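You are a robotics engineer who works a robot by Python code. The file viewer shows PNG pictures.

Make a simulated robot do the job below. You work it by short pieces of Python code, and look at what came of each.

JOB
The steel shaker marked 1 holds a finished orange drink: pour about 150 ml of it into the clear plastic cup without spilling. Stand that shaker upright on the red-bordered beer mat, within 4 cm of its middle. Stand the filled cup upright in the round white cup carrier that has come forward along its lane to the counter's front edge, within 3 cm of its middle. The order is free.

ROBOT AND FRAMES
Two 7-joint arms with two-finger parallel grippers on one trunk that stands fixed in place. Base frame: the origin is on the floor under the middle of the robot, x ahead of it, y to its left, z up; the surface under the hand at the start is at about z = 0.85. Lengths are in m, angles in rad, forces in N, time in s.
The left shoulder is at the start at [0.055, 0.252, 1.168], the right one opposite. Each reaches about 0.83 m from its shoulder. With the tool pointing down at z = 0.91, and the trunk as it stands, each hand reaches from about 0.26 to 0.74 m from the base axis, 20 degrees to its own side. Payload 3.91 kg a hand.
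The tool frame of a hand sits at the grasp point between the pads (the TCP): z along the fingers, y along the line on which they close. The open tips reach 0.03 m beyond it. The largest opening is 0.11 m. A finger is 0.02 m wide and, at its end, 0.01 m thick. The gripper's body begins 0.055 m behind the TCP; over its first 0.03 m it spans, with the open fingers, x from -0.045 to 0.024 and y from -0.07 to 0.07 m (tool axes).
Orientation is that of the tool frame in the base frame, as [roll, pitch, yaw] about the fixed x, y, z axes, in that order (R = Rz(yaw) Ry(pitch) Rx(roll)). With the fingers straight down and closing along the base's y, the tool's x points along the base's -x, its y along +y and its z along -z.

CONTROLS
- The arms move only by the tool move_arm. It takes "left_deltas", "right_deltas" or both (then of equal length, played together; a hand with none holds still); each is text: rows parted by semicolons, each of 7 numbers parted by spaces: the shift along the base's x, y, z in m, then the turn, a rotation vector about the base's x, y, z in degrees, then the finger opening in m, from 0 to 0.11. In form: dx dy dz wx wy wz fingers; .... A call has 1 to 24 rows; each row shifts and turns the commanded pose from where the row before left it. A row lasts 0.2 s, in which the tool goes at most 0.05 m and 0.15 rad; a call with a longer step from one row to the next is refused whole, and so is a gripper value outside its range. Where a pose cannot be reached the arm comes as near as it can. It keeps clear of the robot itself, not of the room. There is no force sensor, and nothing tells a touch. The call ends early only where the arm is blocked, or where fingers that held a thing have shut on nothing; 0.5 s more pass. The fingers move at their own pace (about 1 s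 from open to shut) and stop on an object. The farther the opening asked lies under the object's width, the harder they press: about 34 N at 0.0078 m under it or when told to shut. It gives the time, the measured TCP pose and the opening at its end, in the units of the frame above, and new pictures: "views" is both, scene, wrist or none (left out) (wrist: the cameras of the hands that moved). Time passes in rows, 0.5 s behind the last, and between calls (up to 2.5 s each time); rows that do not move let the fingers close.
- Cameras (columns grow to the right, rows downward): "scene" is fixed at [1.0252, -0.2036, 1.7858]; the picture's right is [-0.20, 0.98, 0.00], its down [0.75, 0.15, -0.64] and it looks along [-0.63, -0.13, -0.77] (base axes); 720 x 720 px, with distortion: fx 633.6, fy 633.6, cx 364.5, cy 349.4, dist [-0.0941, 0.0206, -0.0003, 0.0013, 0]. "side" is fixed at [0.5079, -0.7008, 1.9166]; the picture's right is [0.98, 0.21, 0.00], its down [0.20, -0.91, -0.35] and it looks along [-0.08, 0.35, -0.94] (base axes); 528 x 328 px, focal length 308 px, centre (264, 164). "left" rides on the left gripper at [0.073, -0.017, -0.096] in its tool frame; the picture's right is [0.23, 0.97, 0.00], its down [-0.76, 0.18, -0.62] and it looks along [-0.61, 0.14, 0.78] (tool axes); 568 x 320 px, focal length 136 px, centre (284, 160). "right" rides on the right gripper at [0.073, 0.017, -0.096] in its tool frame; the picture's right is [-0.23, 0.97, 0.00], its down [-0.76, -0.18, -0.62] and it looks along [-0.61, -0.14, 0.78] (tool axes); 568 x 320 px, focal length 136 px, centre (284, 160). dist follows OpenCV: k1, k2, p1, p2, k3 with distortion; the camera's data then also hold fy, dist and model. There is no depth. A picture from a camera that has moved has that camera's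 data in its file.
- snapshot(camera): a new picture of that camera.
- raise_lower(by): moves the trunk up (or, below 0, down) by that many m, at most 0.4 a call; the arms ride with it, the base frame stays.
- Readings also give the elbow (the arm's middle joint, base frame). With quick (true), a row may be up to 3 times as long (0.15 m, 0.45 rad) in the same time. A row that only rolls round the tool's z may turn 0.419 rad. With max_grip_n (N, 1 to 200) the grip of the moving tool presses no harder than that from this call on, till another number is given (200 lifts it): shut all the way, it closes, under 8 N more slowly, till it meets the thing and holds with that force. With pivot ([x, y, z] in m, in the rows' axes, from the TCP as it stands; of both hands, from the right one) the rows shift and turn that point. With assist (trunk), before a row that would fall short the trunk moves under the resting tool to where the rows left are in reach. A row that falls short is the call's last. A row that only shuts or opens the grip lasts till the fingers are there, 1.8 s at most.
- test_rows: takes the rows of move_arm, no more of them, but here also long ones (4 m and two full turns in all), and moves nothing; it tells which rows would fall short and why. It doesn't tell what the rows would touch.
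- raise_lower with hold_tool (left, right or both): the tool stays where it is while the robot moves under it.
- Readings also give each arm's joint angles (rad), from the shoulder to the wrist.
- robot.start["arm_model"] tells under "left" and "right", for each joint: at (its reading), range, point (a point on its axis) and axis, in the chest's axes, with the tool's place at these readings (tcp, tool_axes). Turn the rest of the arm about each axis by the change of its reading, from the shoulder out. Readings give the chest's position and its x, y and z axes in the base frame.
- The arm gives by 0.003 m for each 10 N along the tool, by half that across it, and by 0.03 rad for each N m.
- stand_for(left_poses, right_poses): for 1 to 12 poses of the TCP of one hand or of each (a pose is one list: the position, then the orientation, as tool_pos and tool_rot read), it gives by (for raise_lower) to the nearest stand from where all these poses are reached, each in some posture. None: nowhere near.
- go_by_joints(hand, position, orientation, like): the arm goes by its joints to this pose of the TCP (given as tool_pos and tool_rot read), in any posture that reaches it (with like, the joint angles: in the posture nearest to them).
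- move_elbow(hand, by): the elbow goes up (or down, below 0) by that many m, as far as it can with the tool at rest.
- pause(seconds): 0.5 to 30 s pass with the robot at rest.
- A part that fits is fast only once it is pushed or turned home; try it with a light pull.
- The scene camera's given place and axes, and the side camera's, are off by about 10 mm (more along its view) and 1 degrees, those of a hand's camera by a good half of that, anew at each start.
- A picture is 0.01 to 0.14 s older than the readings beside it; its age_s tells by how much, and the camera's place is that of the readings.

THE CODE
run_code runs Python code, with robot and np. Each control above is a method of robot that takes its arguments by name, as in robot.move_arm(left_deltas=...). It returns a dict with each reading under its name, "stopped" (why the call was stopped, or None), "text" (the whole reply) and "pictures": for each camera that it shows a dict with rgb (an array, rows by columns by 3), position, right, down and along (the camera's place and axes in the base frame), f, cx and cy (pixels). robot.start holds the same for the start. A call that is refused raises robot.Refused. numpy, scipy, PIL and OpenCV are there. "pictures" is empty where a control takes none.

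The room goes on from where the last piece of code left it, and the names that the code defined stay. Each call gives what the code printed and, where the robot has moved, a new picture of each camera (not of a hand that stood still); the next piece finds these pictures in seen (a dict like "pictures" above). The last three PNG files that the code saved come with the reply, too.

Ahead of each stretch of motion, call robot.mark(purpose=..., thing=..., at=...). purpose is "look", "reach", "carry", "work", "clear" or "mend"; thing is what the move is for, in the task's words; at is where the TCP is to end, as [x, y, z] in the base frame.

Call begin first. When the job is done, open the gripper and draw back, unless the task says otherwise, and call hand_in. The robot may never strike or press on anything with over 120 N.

Request:
begin()

```text
The code runs in /workdir/runs/start0.
time: 0.0
left_tool_pos: [0.2969, -0.035, 1.252]
left_tool_rot: [-3.141, -0.001, -3.141]
left_width: 0.1102
left_joint angles: [2.454, 0.07, -1.164, 1.716, -1.012, 1.888, -1.306]
left_elbow: [0.3489, 0.2472, 1.3288]
right_tool_pos: [0.3532, -0.4682, 1.2052]
right_tool_rot: [-3.14, 0.003, -3.14]
right_width: 0.1098
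right_joint angles: [0.55, 2.028, 0.209, 1.854, 2.112, -1.754, 0.349]
right_elbow: [0.0625, -0.5501, 1.3237]
trunk travel left (down, up): [-0.429, 0.085]
chest position: [0.0377, -0.0002, 1.1764]
chest axes: [[0.9166, 0.0, -0.3998], [0.0, 1.0, 0.0], [0.3998, 0.0, 0.9166]]
at 0 s; pictures: scene, right, left, side
```

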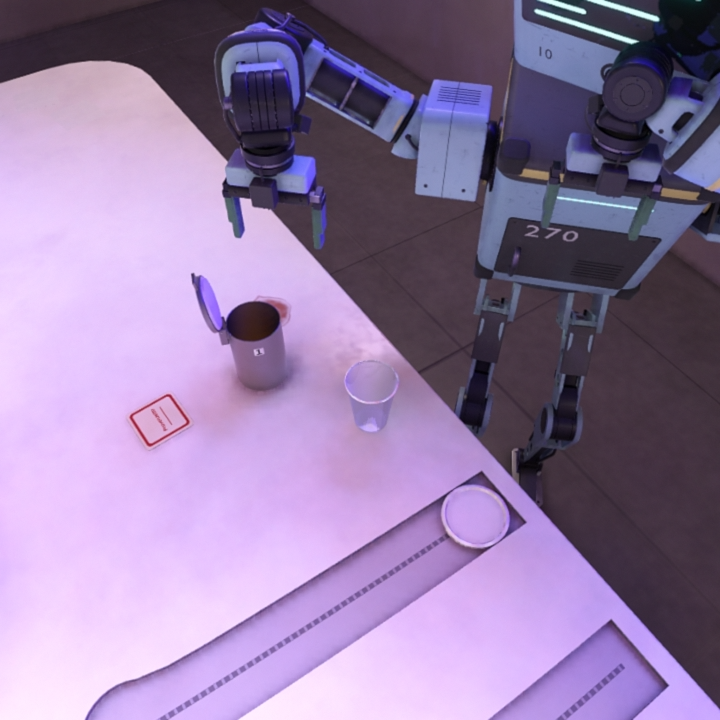

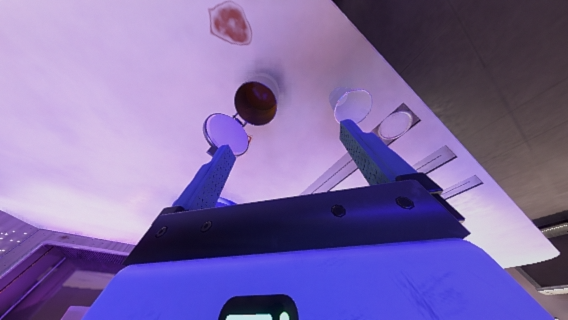

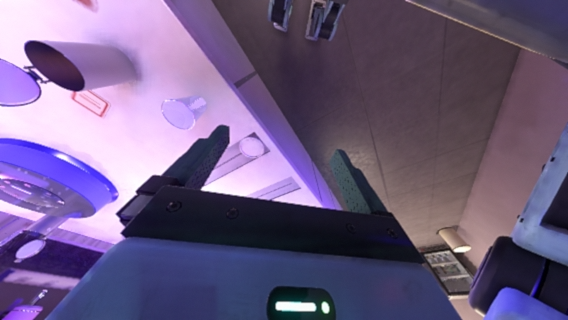

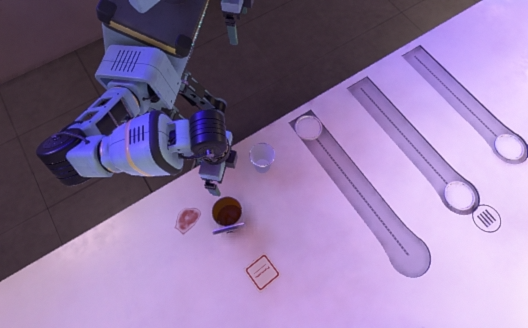

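```python
import cv2, json
from PIL import Image
print(robot.start.keys())
print(robot.start['text'])
print(robot.start['arm_model'])
P=robot.start['pictures']
for k,v in P.items():
    print(k,{a:(b if a!='rgb' else b.shape) for a,b in v.items()})
def crop(pic,box,s,name):
    im=Image.fromarray(pic['rgb']).crop(box); im=im.resize((int(im.width*s),int(im.height*s)),Image.BICUBIC); im.save(name)
crop(P['scene'],(110,250,430,470),4,'a.png')
crop(P['side'],(160,95,340,305),5,'b.png')
crop(P['right'],(180,0,440,180),5,'c.png')
```

```text
dict_keys(['stopped', 'text', 'time', 'left_tool_pos', 'left_tool_rot', 'left_width', 'left_joint angles', 'left_elbow', 'right_tool_pos', 'right_tool_rot', 'right_width', 'right_joint angles', 'right_elbow', 'trunk travel left (down, up)', 'chest position', 'chest axes', 'pictures', 'arm_model'])
time: 0.0
left_tool_pos: [0.2969, -0.035, 1.252]
left_tool_rot: [-3.141, -0.001, -3.141]
left_width: 0.1102
left_joint angles: [2.454, 0.07, -1.164, 1.716, -1.012, 1.888, -1.306]
left_elbow: [0.3489, 0.2472, 1.3288]
right_tool_pos: [0.3532, -0.4682, 1.2052]
right_tool_rot: [-3.14, 0.003, -3.14]
right_width: 0.1098
right_joint angles: [0.55, 2.028, 0.209, 1.854, 2.112, -1.754, 0.349]
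right_elbow: [0.0625, -0.5501, 1.3237]
trunk travel left (down, up): [-0.429, 0.085]
chest position: [0.0377, -0.0002, 1.1764]
chest axes: [[0.9166, 0.0, -0.3998], [0.0, 1.0, 0.0], [0.3998, 0.0, 0.9166]]
{'left': {'at': [2.45341, 0.06946, -1.16448, 1.71566, -1.01316, 1.88775, -1.30568], 'range': [[-1.15192, 2.96706], [-0.40143, 2.56563], [-2.56563, 2.56563], [0.03491, 2.51327], [-2.86234, 2.86234], [-2.00713, 2.00713], [-3.00197, 3.00197]], 'point': [[0.02, 0.182, 0.0], [0.02, 0.252, 0.0], [0.0833, 0.2589, 0.0769], [0.2229, 0.2476, 0.2654], [0.2059, 0.1556, 0.3079], [0.132, -0.0359, 0.3467], [0.154, -0.0359, 0.2963]], 'axis': [[0.0, -1.0, 0.0], [-0.7724, 0.0, 0.6351], [-0.6336, -0.0695, -0.7705], [0.7269, -0.3943, -0.5622], [0.3534, 0.9168, -0.1859], [0.8843, -0.2625, 0.3861], [-0.4001, 0.0002, 0.9165]], 'slides': [False, False, False, False, False, False, False], 'tcp': [0.2081, -0.036, 0.1726], 'tool_axes': [[-0.9165, 0.0005, -0.4001], [0.0005, 1.0, 0.0], [0.4001, -0.0002, -0.9165]]}, 'right': {'at': [0.54908, 2.02807, 0.20909, 1.85389, 2.11272, -1.75353, 0.34994], 'range': [[-1.15192, 2.96706], [-0.40143, 2.56563], [-2.56563, 2.56563], [0.03491, 2.51327], [-2.86234, 2.86234], [-2.00713, 2.00713], [-3.00197, 3.00197]], 'point': [[0.02, -0.182, 0.0], [0.02, -0.252, 0.0], [-0.003, -0.3416, 0.0376], [-0.0346, -0.5479, 0.1454], [0.0409, -0.5397, 0.2147], [0.2022, -0.4689, 0.327], [0.2244, -0.469, 0.2767]], 'axis': [[0.0, -1.0, 0.0], [-0.853, 0.0, -0.5219], [-0.2304, -0.8973, 0.3766], [-0.6352, 0.4318, 0.6404], [0.7722, 0.3387, 0.5376], [0.3145, -0.9389, 0.1397], [0.4026, -0.0014, -0.9154]], 'slides': [False, False, False, False, False, False, False], 'tcp': [0.2787, -0.4692, 0.1531], 'tool_axes': [[-0.9154, -0.0014, -0.4026], [-0.0007, 1.0, -0.0018], [0.4026, -0.0014, -0.9154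]]}}
scene {'position': array([ 1.0252, -0.2036,  1.7858]), 'right': array([-0.1988,  0.98  ,  0.    ]), 'down': array([ 0.7528,  0.1527, -0.6403]), 'along': array([-0.6275, -0.1273, -0.7681]), 'f': 633.6, 'cx': 364.5, 'cy': 349.4, 'fy': 633.6, 'dist': array([-0.0941,  0.0206, -0.0003,  0.0013,  0.    ]), 'model': 'radial', 'age_s': 0.03, 'rgb': (720, 720, 3)}
right {'position': array([ 0.2803, -0.4522,  1.3009]), 'right': array([ 0.2244,  0.9745, -0.0021]), 'down': array([ 0.7612, -0.1739,  0.6249]), 'along': array([ 0.6086, -0.1418, -0.7807]), 'f': 135.5, 'cx': 284.0, 'cy': 160.0, 'age_s': 0.048, 'rgb': (320, 568, 3)}
left {'position': array([ 0.2241, -0.054 ,  1.3468]), 'right': array([-0.2274,  0.9738, -0.0026]), 'down': array([0.7607, 0.1793, 0.624 ]), 'along': array([ 0.608 ,  0.1399, -0.7815]), 'f': 135.5, 'cx': 284.0, 'cy': 160.0, 'age_s': 0.03, 'rgb': (320, 568, 3)}
side {'position': array([ 0.5079, -0.7008,  1.9166]), 'right': array([0.9772, 0.2123, 0.    ]), 'down': array([ 0.1985, -0.9137, -0.3547]), 'along': array([-0.0753,  0.3466, -0.935 ]), 'f': 307.6, 'cx': 264.0, 'cy': 164.0, 'age_s': 0.035, 'rgb': (328, 528, 3)}
at 0 s; pictures: a.png, b.png, c.png
```

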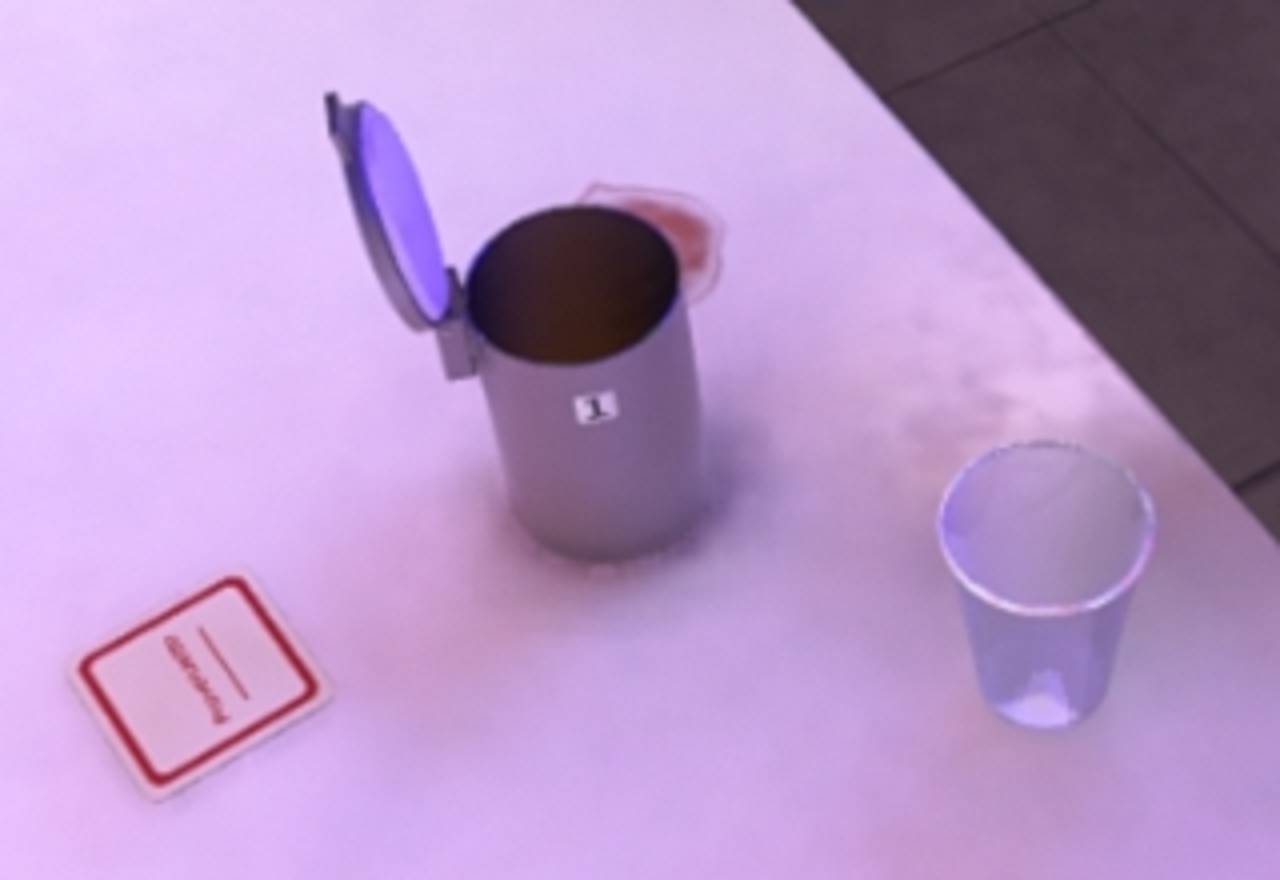

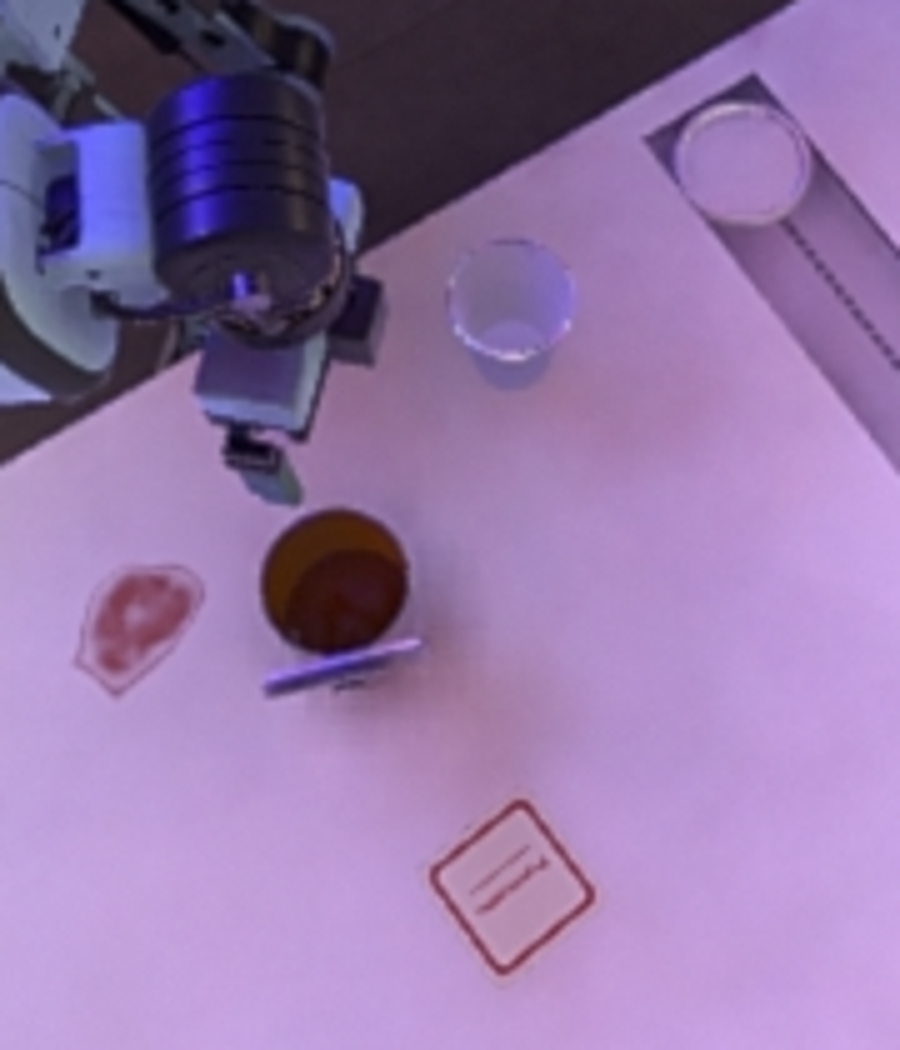

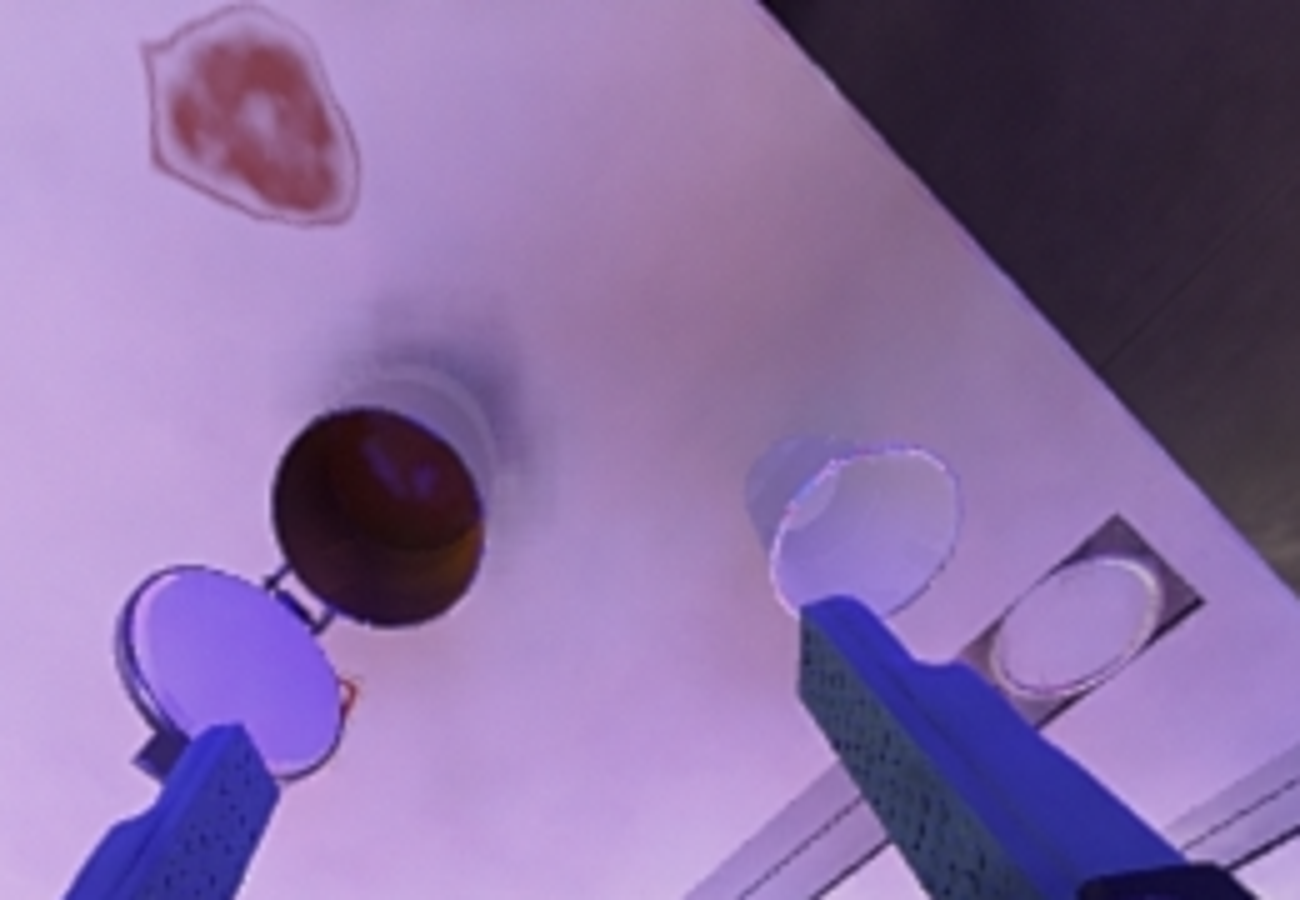

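```python
from scipy.spatial.transform import Rotation as Rot
from scipy.optimize import least_squares
def camR(c): 
    M=np.array([c['right'],c['down'],c['along']],float)
    U,S,Vt=np.linalg.svd(M); return U@Vt
def proj(c,X):
    X=np.atleast_2d(np.array(X,float)); q=(X-np.array(c['position']))@camR(c).T
    x=q[:,0]/q[:,2]; y=q[:,1]/q[:,2]
    if 'dist' in c and c['dist'] is not None:
        k1,k2,p1,p2,k3=c['dist']; r2=x*x+y*y; d=1+k1*r2+k2*r2**2+k3*r2**3
        x,y=x*d+2*p1*x*y+p2*(r2+2*x*x), y*d+p1*(r2+2*y*y)+2*p2*x*y
    return np.stack([c['cx']+c['f']*x,c['cy']+c.get('fy',c['f'])*y],1)
def ray(c,u):
    x=(u[0]-c['cx'])/c['f']; y=(u[1]-c['cy'])/c.get('fy',c['f'])
    if 'dist' in c and c['dist'] is not None:
        K=np.array([[c['f'],0,c['cx']],[0,c['fy'],c['cy']],[0,0,1]])
        x,y=cv2.undistortPoints(np.array([[u]],float),K,np.array(c['dist'],float))[0,0]
    d=camR(c).T@np.array([x,y,1.]); return np.array(c['position'],float),d/np.linalg.norm(d)
def onz(c,u,z):
    o,d=ray(c,u); return o+d*(z-o[2])/d[2]
def tri(obs):
    A=np.zeros((3,3));b=np.zeros(3)
    for c,u in obs:
        o,d=ray(c,u); M=np.eye(3)-np.outer(d,d); A+=M;b+=M@o
    X=np.linalg.solve(A,b); return X,[np.round(proj(c,X)[0]-u,1) for c,u in obs]
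np.set_printoptions(precision=4,suppress=True)
print('mat',tri([(P['scene'],(110+199/4,250+681/4)),(P['side'],(160+512/5,95+887/5))]))
print('shaker rim',tri([(P['scene'],(110+573/4,250+285/4)),(P['side'],(160+335/5,95+581/5)),(P['right'],(180+379/5,517/5))]))
print('cup rim',tri([(P['scene'],(110+1047/4,250+526/4)),(P['side'],(160+511/5,95+299/5)),(P['right'],(180+866/5,535/5))]))
print('carrier',tri([(P['scene'],(475,516)),(P['side'],(160+743/5,95+162/5)),(P['right'],(180+1078/5,627/5))]))
crop(P['left'],(0,20,300,200),4.5,'a.png')
crop(P['scene'],(420,450,700,720),4,'b.png')
crop(P['side'],(270,30,528,290),4.5,'c.png')
```

```text
mat (array([ 0.4981, -0.678 ,  0.8586]), [array([ 0.5, -0.2]), array([0.1, 0.3])])
shaker rim (array([ 0.3542, -0.5324,  0.9922]), [array([0.1, 0.4]), array([-0.7,  0.1]), array([0.4, 0.7])])
cup rim (array([ 0.4187, -0.3151,  0.9652]), [array([-0.3, -0. ]), array([ 0.2, -0.5]), array([-0.7, -0.2])])
carrier (array([ 0.5625, -0.119 ,  0.8524]), [array([-0.2, -1.3]), array([ 1. , -0.4]), array([-0.6, -0.6])])
at 0 s; pictures: a.png, b.png, c.png
```

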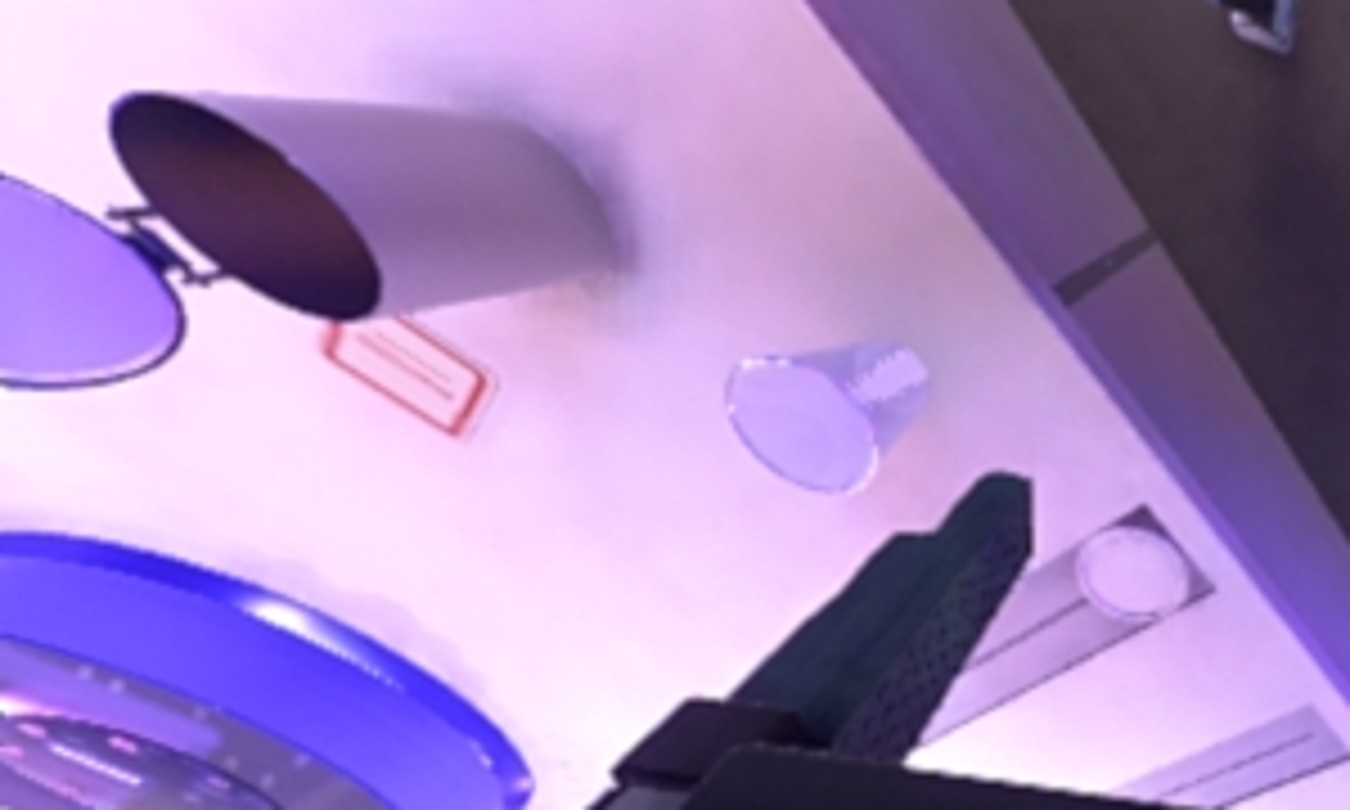

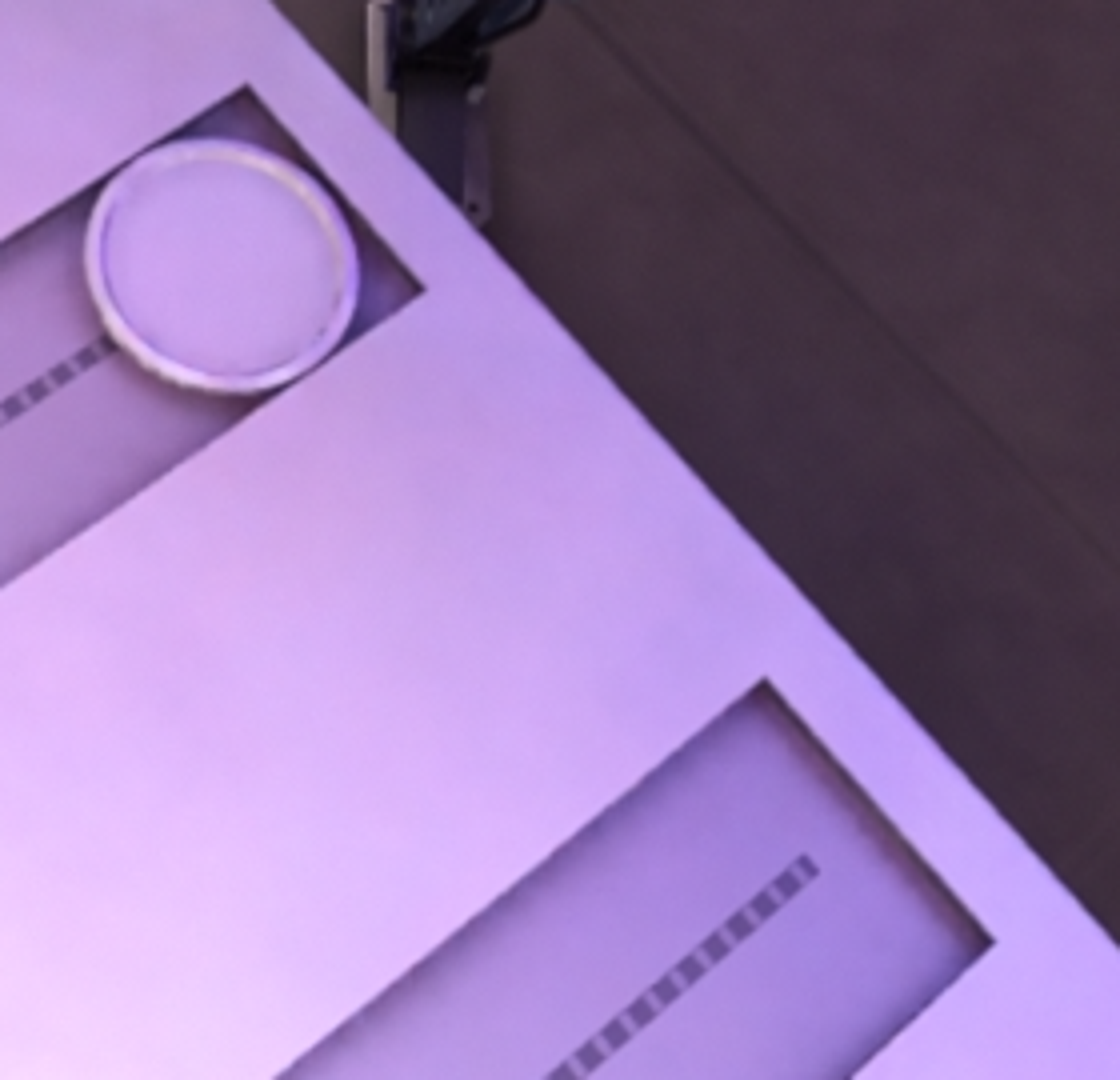

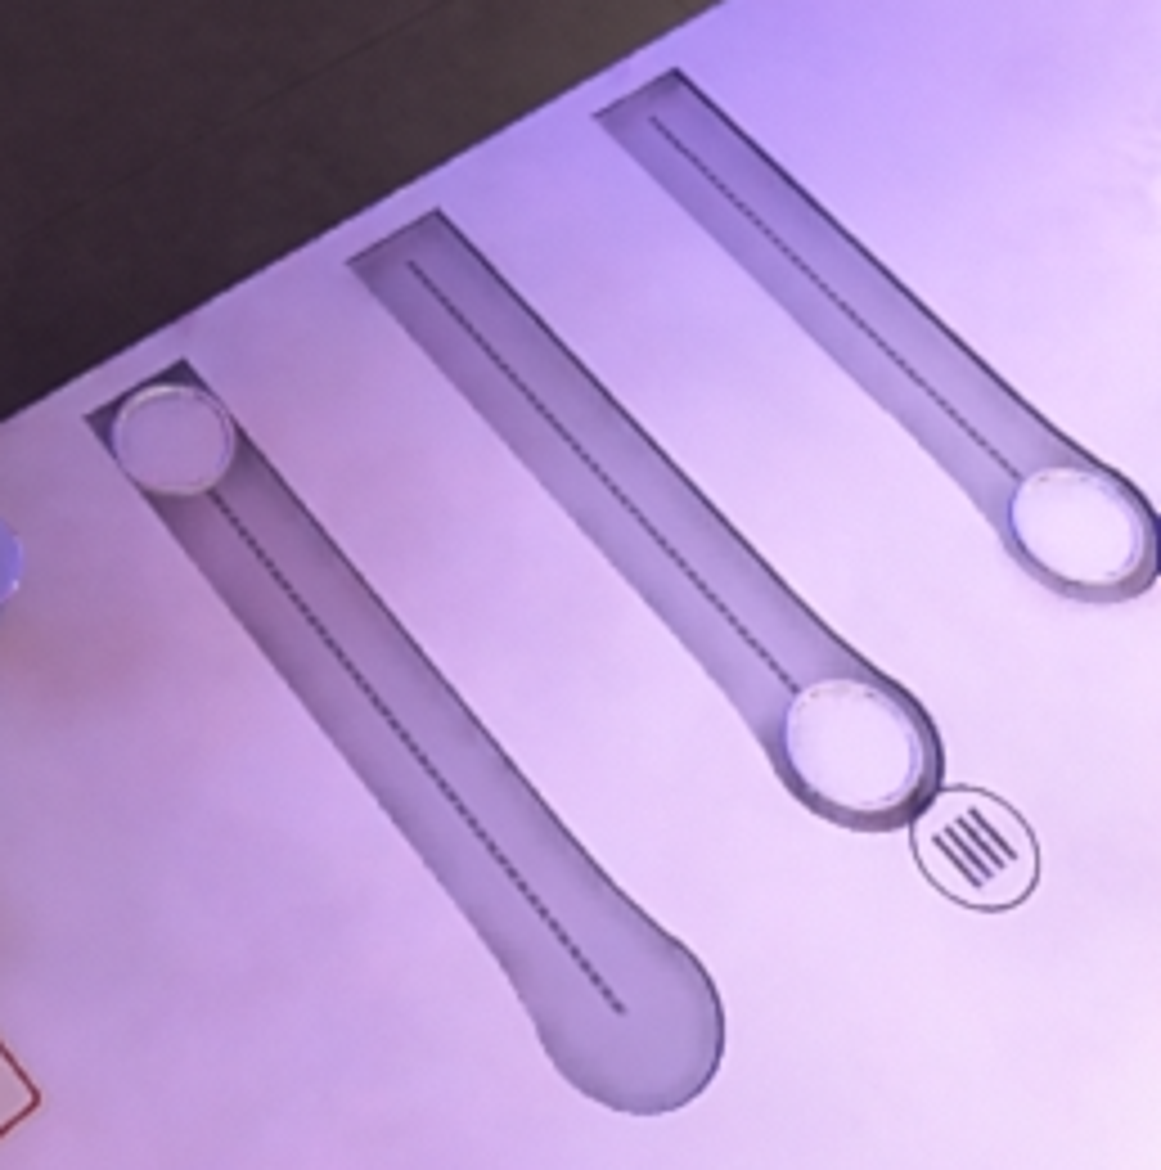

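```python
def avgsnap(cam,n=4):
    ps=[robot.snapshot(camera=cam)['pictures'][cam] for i in range(n)]
    c=dict(ps[-1]); c['rgbf']=np.mean([p['rgb'].astype(float) for p in ps],0); c['rgb']=np.clip(c['rgbf']+.5,0,255).astype(np.uint8)
    print(cam,'noise',np.std(ps[0]['rgb'].astype(float)-ps[1]['rgb']))
    return c
A0={k:avgsnap(k) for k in ['scene','side','left','right']}
def cropg(pic,box,s,name=None,g=1.0):
    a=pic.get('rgbf',pic['rgb']).astype(float)[box[1]:box[3],box[0]:box[2]]
    a=cv2.resize(a,None,fx=s,fy=s,interpolation=cv2.INTER_CUBIC); a=(255*(np.clip(a,0,255)/255)**g).astype(np.uint8)
    if name: Image.fromarray(a).save(name)
    return a
cropg(A0['scene'],(205,140,345,260),8,'a.png',0.7)
cropg(A0['scene'],(530,130,680,250),8,'b.png',0.7)
Image.fromarray(np.hstack([cropg(A0['side'],(202,188,252,243),14,None,0.5),cropg(A0['right'],(230,72,285,127),14,None,0.5)])).save('c.png')
```

```text
scene noise 1.0691605577914733
side noise 1.0837409611580566
left noise 2.7407134041570114
right noise 2.7339024312731617
at 0 s; pictures: a.png, b.png, c.png
```

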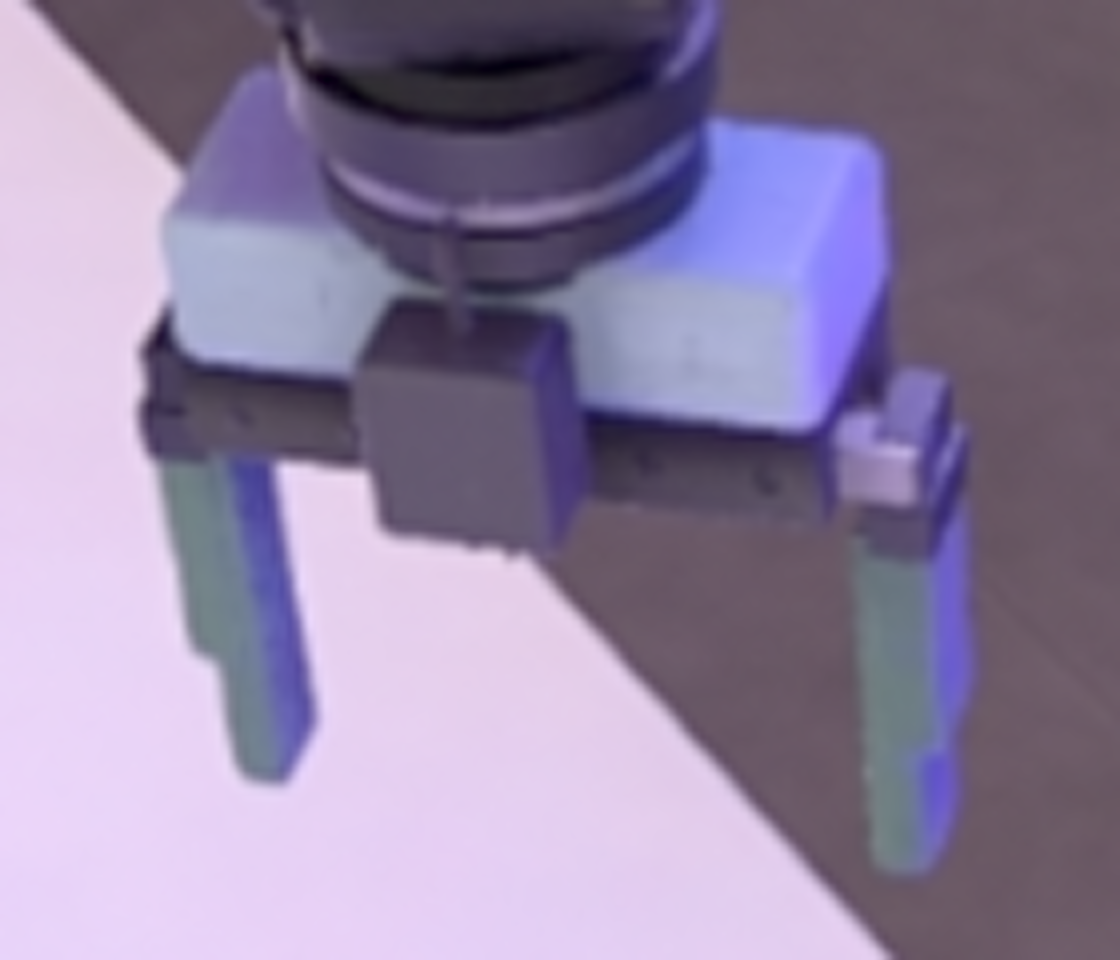

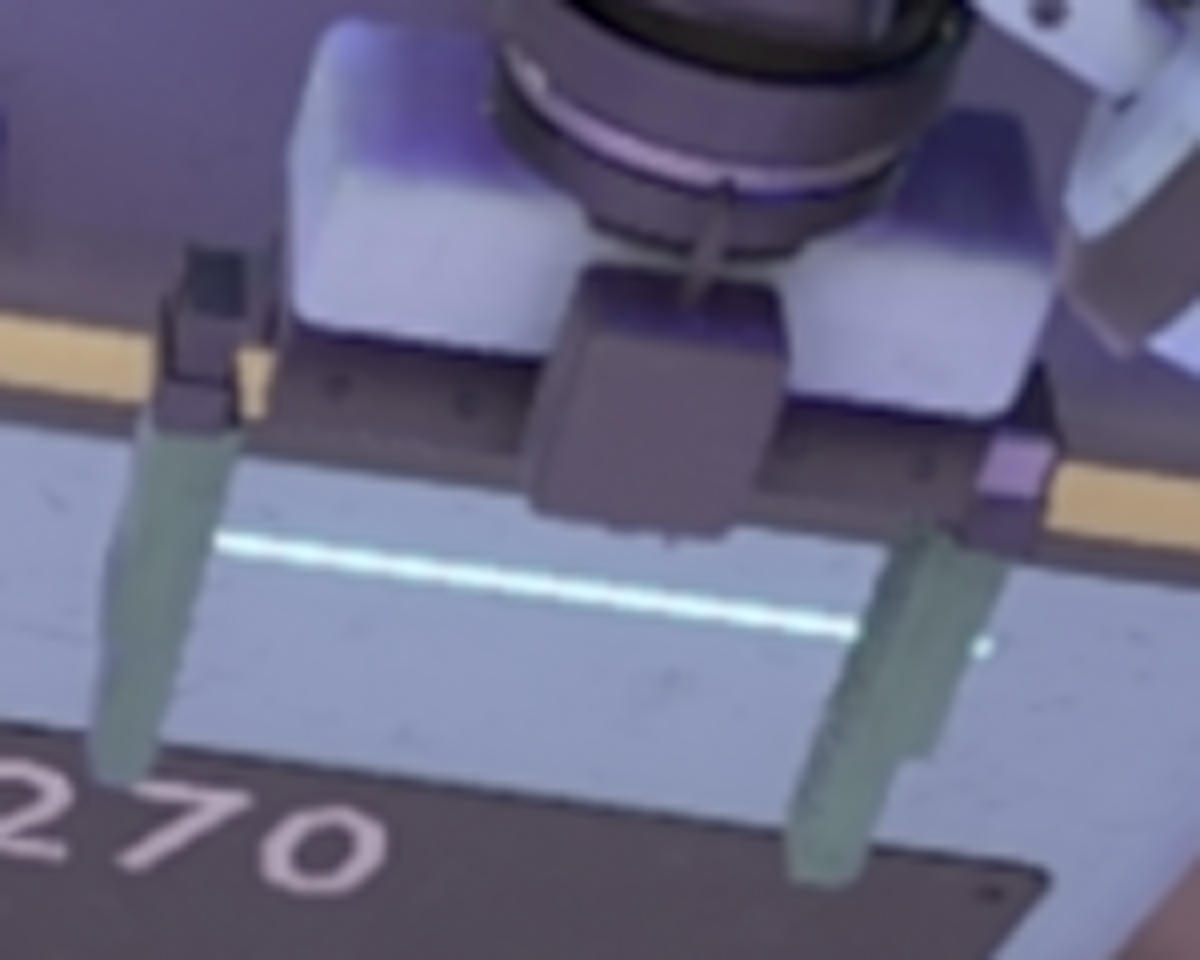

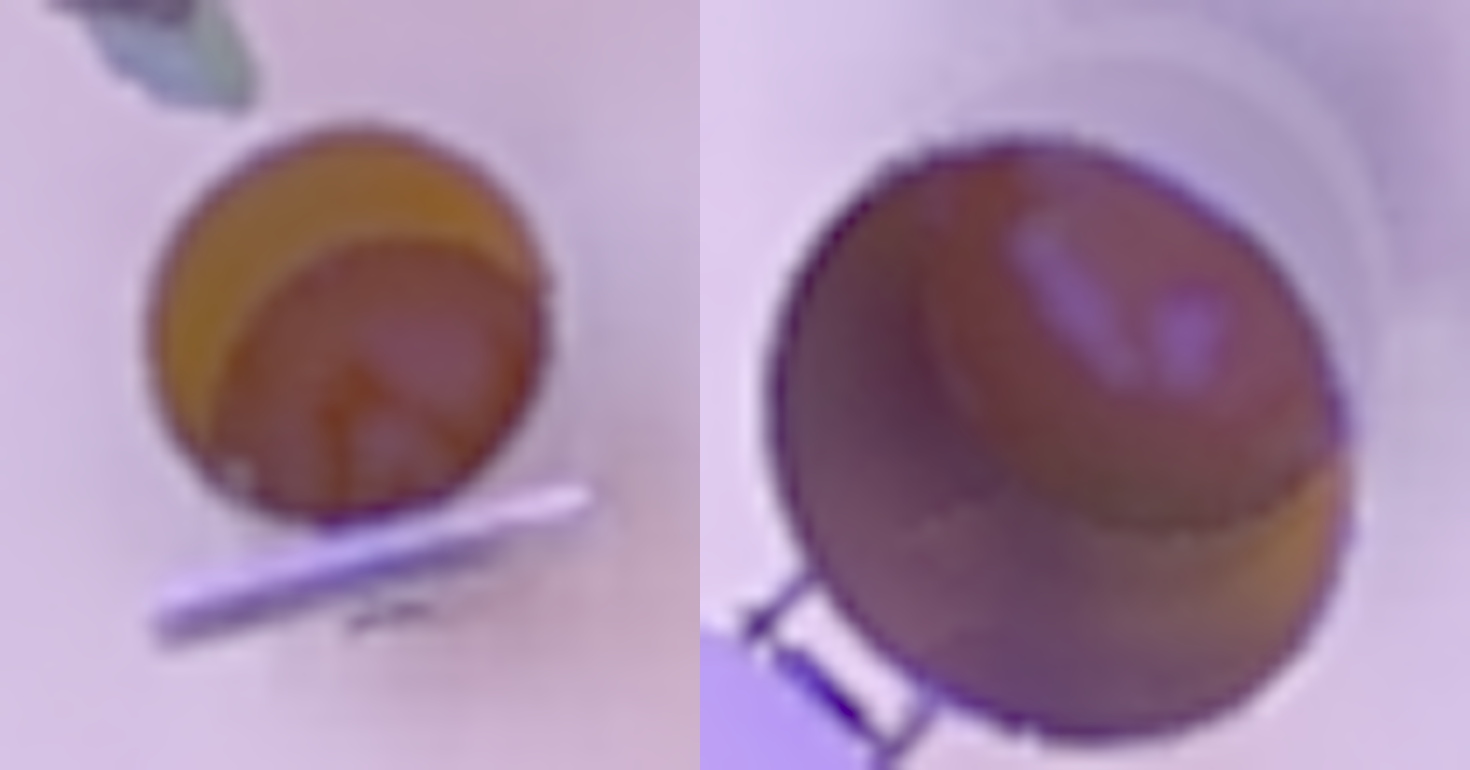

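```python
from scipy.ndimage import map_coordinates, gaussian_filter
def circ(c,r,n=72,a=None):
    a=np.linspace(0,2*np.pi,n,endpoint=False) if a is None else np.array(a)
    return np.array(c)+r*np.stack([np.cos(a),np.sin(a),0*a],1)
def samp(img,uv): return map_coordinates(img,[uv[...,1]-.5,uv[...,0]-.5],order=1,mode='nearest')
def edge_pts(pic,uv,w=3,sign=1,img=None):
    g=pic.get('rgbf',pic['rgb']).astype(float).mean(2) if img is None else img
    t=np.roll(uv,-1,0)-np.roll(uv,1,0); n=np.stack([t[:,1],-t[:,0]],1); n/=np.linalg.norm(n,axis=1)[:,None]
    if np.mean(np.sum(n*(uv-uv.mean(0)),1))<0: n=-n
    s=np.arange(-w,w+.01,.1); out=[]
    for p,m in zip(uv,n):
        v=samp(g,p+s[:,None]*m); d=sign*np.gradient(gaussian_filter(v,5)); i=np.argmax(d); out.append(p+s[i]*m)
    return np.array(out)
rimpts={}
for k in A0:
    uv=proj(A0[k],circ([.3542,-.5324,.9922],.044,48))
    e=edge_pts(A0[k],uv,w=3 if k!='left' else 7); rimpts[k]=e
    X=np.array([onz(A0[k],u,.9922) for u in e]); f=least_squares(lambda p:np.hypot(X[:,0]-p[0],X[:,1]-p[1])-p[2],[.35,-.53,.04],loss='soft_l1',f_scale=.001); print(k,f.x,np.std(f.fun))
def toolR(r): return Rot.from_euler('xyz',r).as_matrix()
S=robot.start
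for h in ['right','left']:
    R=toolR(S[h+'_tool_rot']);p=np.array(S[h+'_tool_pos'])
    for sy in (-1,1):
        print(h,sy,'scene',proj(A0['scene'],p+R@[-.01,sy*.06,.03]),'side',proj(A0['side'],p+R@[0,sy*.06,.03]),'own',proj(A0[h],[p+R@[.01,sy*.055,.03],p+R@[-.01,sy*.055,.03]]).ravel())
print(205+263/8,140+783/8,205+901/8,140+875/8,530+120/8,130+785/8,530+824/8,130+885/8)
cropg(A0['side'],(190,0,270,60),12,'a.png',0.7)
cropg(A0['right'],(160,100,440,220),5,'b.png',0.7)
cropg(A0['left'],(120,110,400,230),5,'c.png',0.7)
```

```text
scene [ 0.3525 -0.5334  0.0459] 0.0004249004534804047
side [ 0.3559 -0.532   0.045 ] 0.00037371796342994555
left [ 0.3644 -0.532   0.0455] 0.001406447644989448
right [ 0.3571 -0.5342  0.0465] 0.00031572992662634293
right -1 scene [[237.7088 242.7166]] side [[217.9901 194.0145]] own [233.3026 143.2251 241.0335 157.5325]
right 1 scene [[316.6914 253.2252]] side [[230.0218 150.6451]] own [338.124  121.193  337.8184 138.9227]
left -1 scene [[544.3124 231.7226]] side [[236.7364  41.342 ]] own [233.1395 122.1159 233.1723 139.7696]
left 1 scene [[631.7299 243.9158]] side [[246.4982  10.138 ]] own [337.9014 144.3252 329.8678 158.5511]
237.875 237.875 317.625 249.375 545.0 228.125 633.0 240.625
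at 0 s; pictures: a.png, b.png, c.png
```

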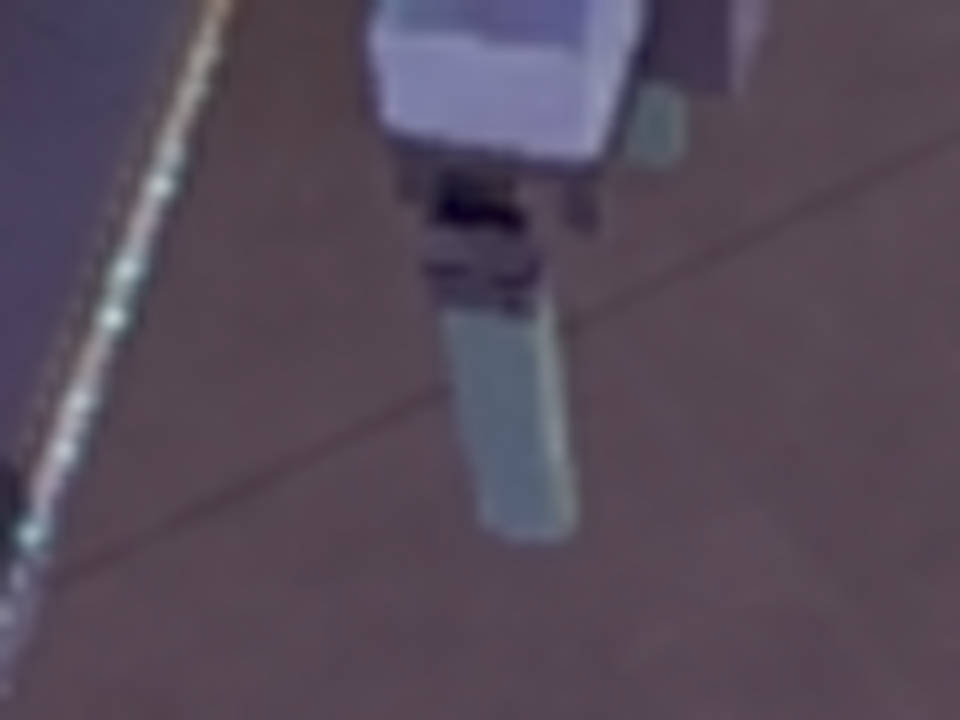

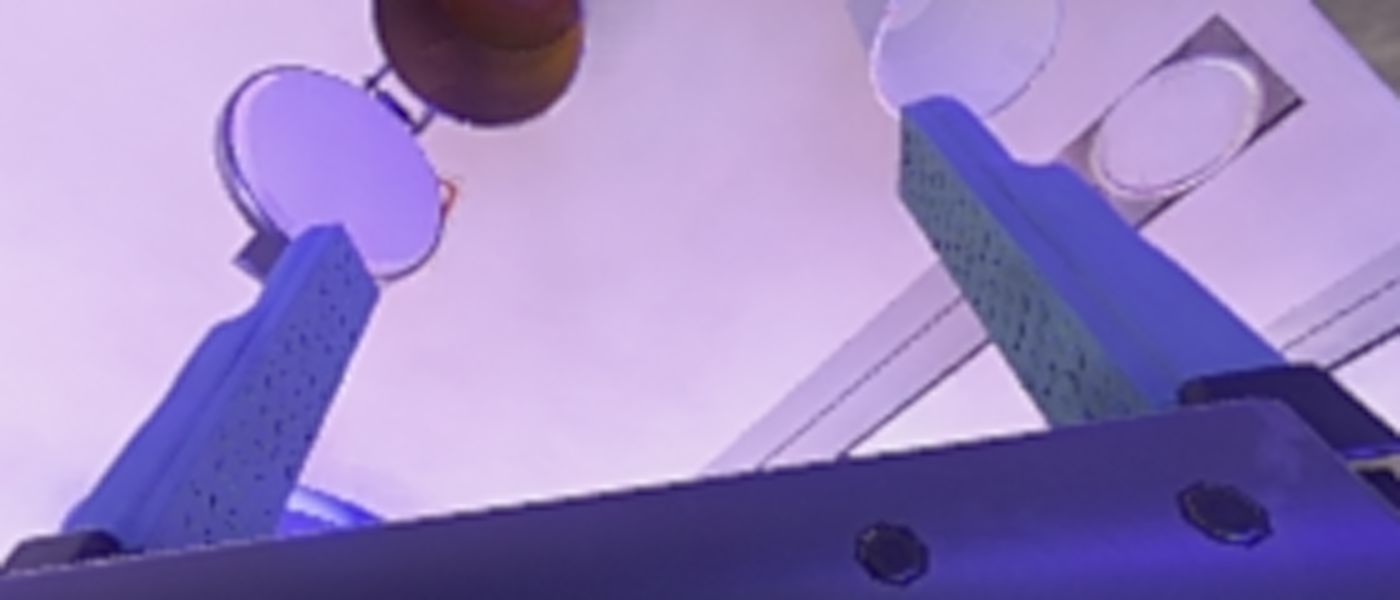

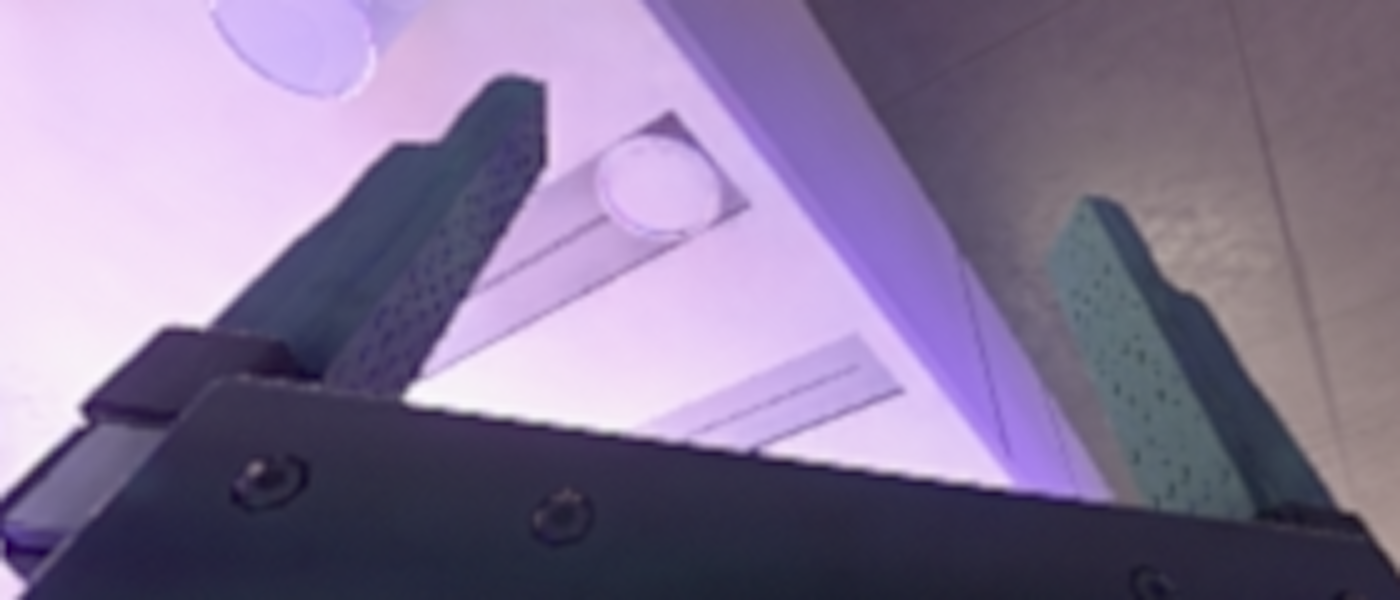

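```python
def adj(c,p,Rt=None):
    # p: 3 shift + 3 rotvec; in tool axes if Rt is given
    d=dict(c); t=np.array(p[:3]); w=np.array(p[3:6])
    if Rt is not None: t=Rt@t; w=Rt@w
    R=Rot.from_rotvec(w).as_matrix(); d['position']=np.array(c['position'])+t
    for k in ['right','down','along']: d[k]=R@np.array(c[k])
    return d
def rays(c,U):
    U=np.array(U,float).reshape(-1,2)
    if 'dist' in c:
        K=np.array([[c['f'],0,c['cx']],[0,c['fy'],c['cy']],[0,0,1]]); xy=cv2.undistortPoints(U[:,None],K,np.array(c['dist'],float))[:,0]
    else: xy=(U-[c['cx'],c['cy']])/c['f']
    return np.c_[xy,np.ones(len(xy))]@camR(c)
def onzs(c,U,z):
    D=rays(c,U); o=np.array(c['position']); return o+D*((z-o[2])/D[:,2])[:,None]
def circres(c,U,ctr,r):
    U=np.array(U,float); X=onzs(c,U,ctr[2]); a=np.arctan2(X[:,1]-ctr[1],X[:,0]-ctr[0])
    p0=proj(c,circ(ctr,r,a=a)); p1=proj(c,circ(ctr,r,a=a+.01)); t=p1-p0; t/=np.linalg.norm(t,axis=1)[:,None]
    return (U-p0)[:,0]*t[:,1]-(U-p0)[:,1]*t[:,0]
sc=lambda x,y:(110+x/4,250+y/4); sd=lambda x,y:(160+x/5,95+y/5); rt=lambda x,y:(180+x/5,y/5); lf=lambda x,y:(x/4.5,20+y/4.5)
sc2=lambda x,y:(420+x/4,450+y/4); sd2=lambda x,y:(270+x/4.5,30+y/4.5)
tabpts={
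 'l1a':{'scene':sc2(248,84),'side':sd(642,138),'left':(120+672/5,110+111/5),'right':rt(1117,514)},
 'l1b':{'scene':sc2(426,291),'side':sd(755,73),'left':(120+750/5,110+205/5),'right':rt(1205,602)},
 'l2a':{'scene':sc2(766,676),'side':sd2(346,263),'left':(120+859/5,110+333/5)},
 'l2b':{'scene':sc2(997,941),'side':sd2(437,208),'left':(120+904/5,110+390/5)},
 'm1':{'scene':sc(236,573),'side':sd(428,877),'left':lf(320,352)},
 'm2':{'scene':sc(322,691),'side':sd(522,797),'left':lf(460,438)},
 'm3':{'scene':sc(158,790),'side':sd(597,896)},
 'm4':{'scene':sc(75,669),'side':sd(502,977)},
 'st':{'scene':sc(595,183),'side':sd(76,660),'right':rt(142,46)},
}
for k,o in tabpts.items():
    print(k,{c:onz(A0[c],u,.853)[:2] for c,u in o.items()})
```

```text
l1a {'scene': array([ 0.4821, -0.1147]), 'side': array([ 0.4785, -0.1177]), 'left': array([ 0.4966, -0.1135]), 'right': array([ 0.4879, -0.1139])}
l1b {'scene': array([ 0.5612, -0.0373]), 'side': array([ 0.5553, -0.0416]), 'left': array([ 0.5728, -0.0376]), 'right': array([ 0.5647, -0.0373])}
l2a {'scene': array([0.6899, 0.0926]), 'side': array([0.6826, 0.0873]), 'left': array([0.7059, 0.0986])}
l2b {'scene': array([0.7684, 0.1704]), 'side': array([0.7575, 0.1647]), 'left': array([0.7815, 0.1712])}
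m1 {'scene': array([ 0.4367, -0.6882]), 'side': array([ 0.4424, -0.6828]), 'left': array([ 0.5117, -0.7384])}
m2 {'scene': array([ 0.4891, -0.6254]), 'side': array([ 0.4918, -0.6206]), 'left': array([ 0.5654, -0.6737])}
m3 {'scene': array([ 0.5519, -0.6769]), 'side': array([ 0.5527, -0.6709])}
m4 {'scene': array([ 0.5014, -0.7393]), 'side': array([ 0.5028, -0.7316])}
st {'scene': array([ 0.165 , -0.6016]), 'side': array([ 0.1736, -0.5972]), 'right': array([ 0.1699, -0.6016])}
at 0 s; pictures: none, as the robot has not moved
```

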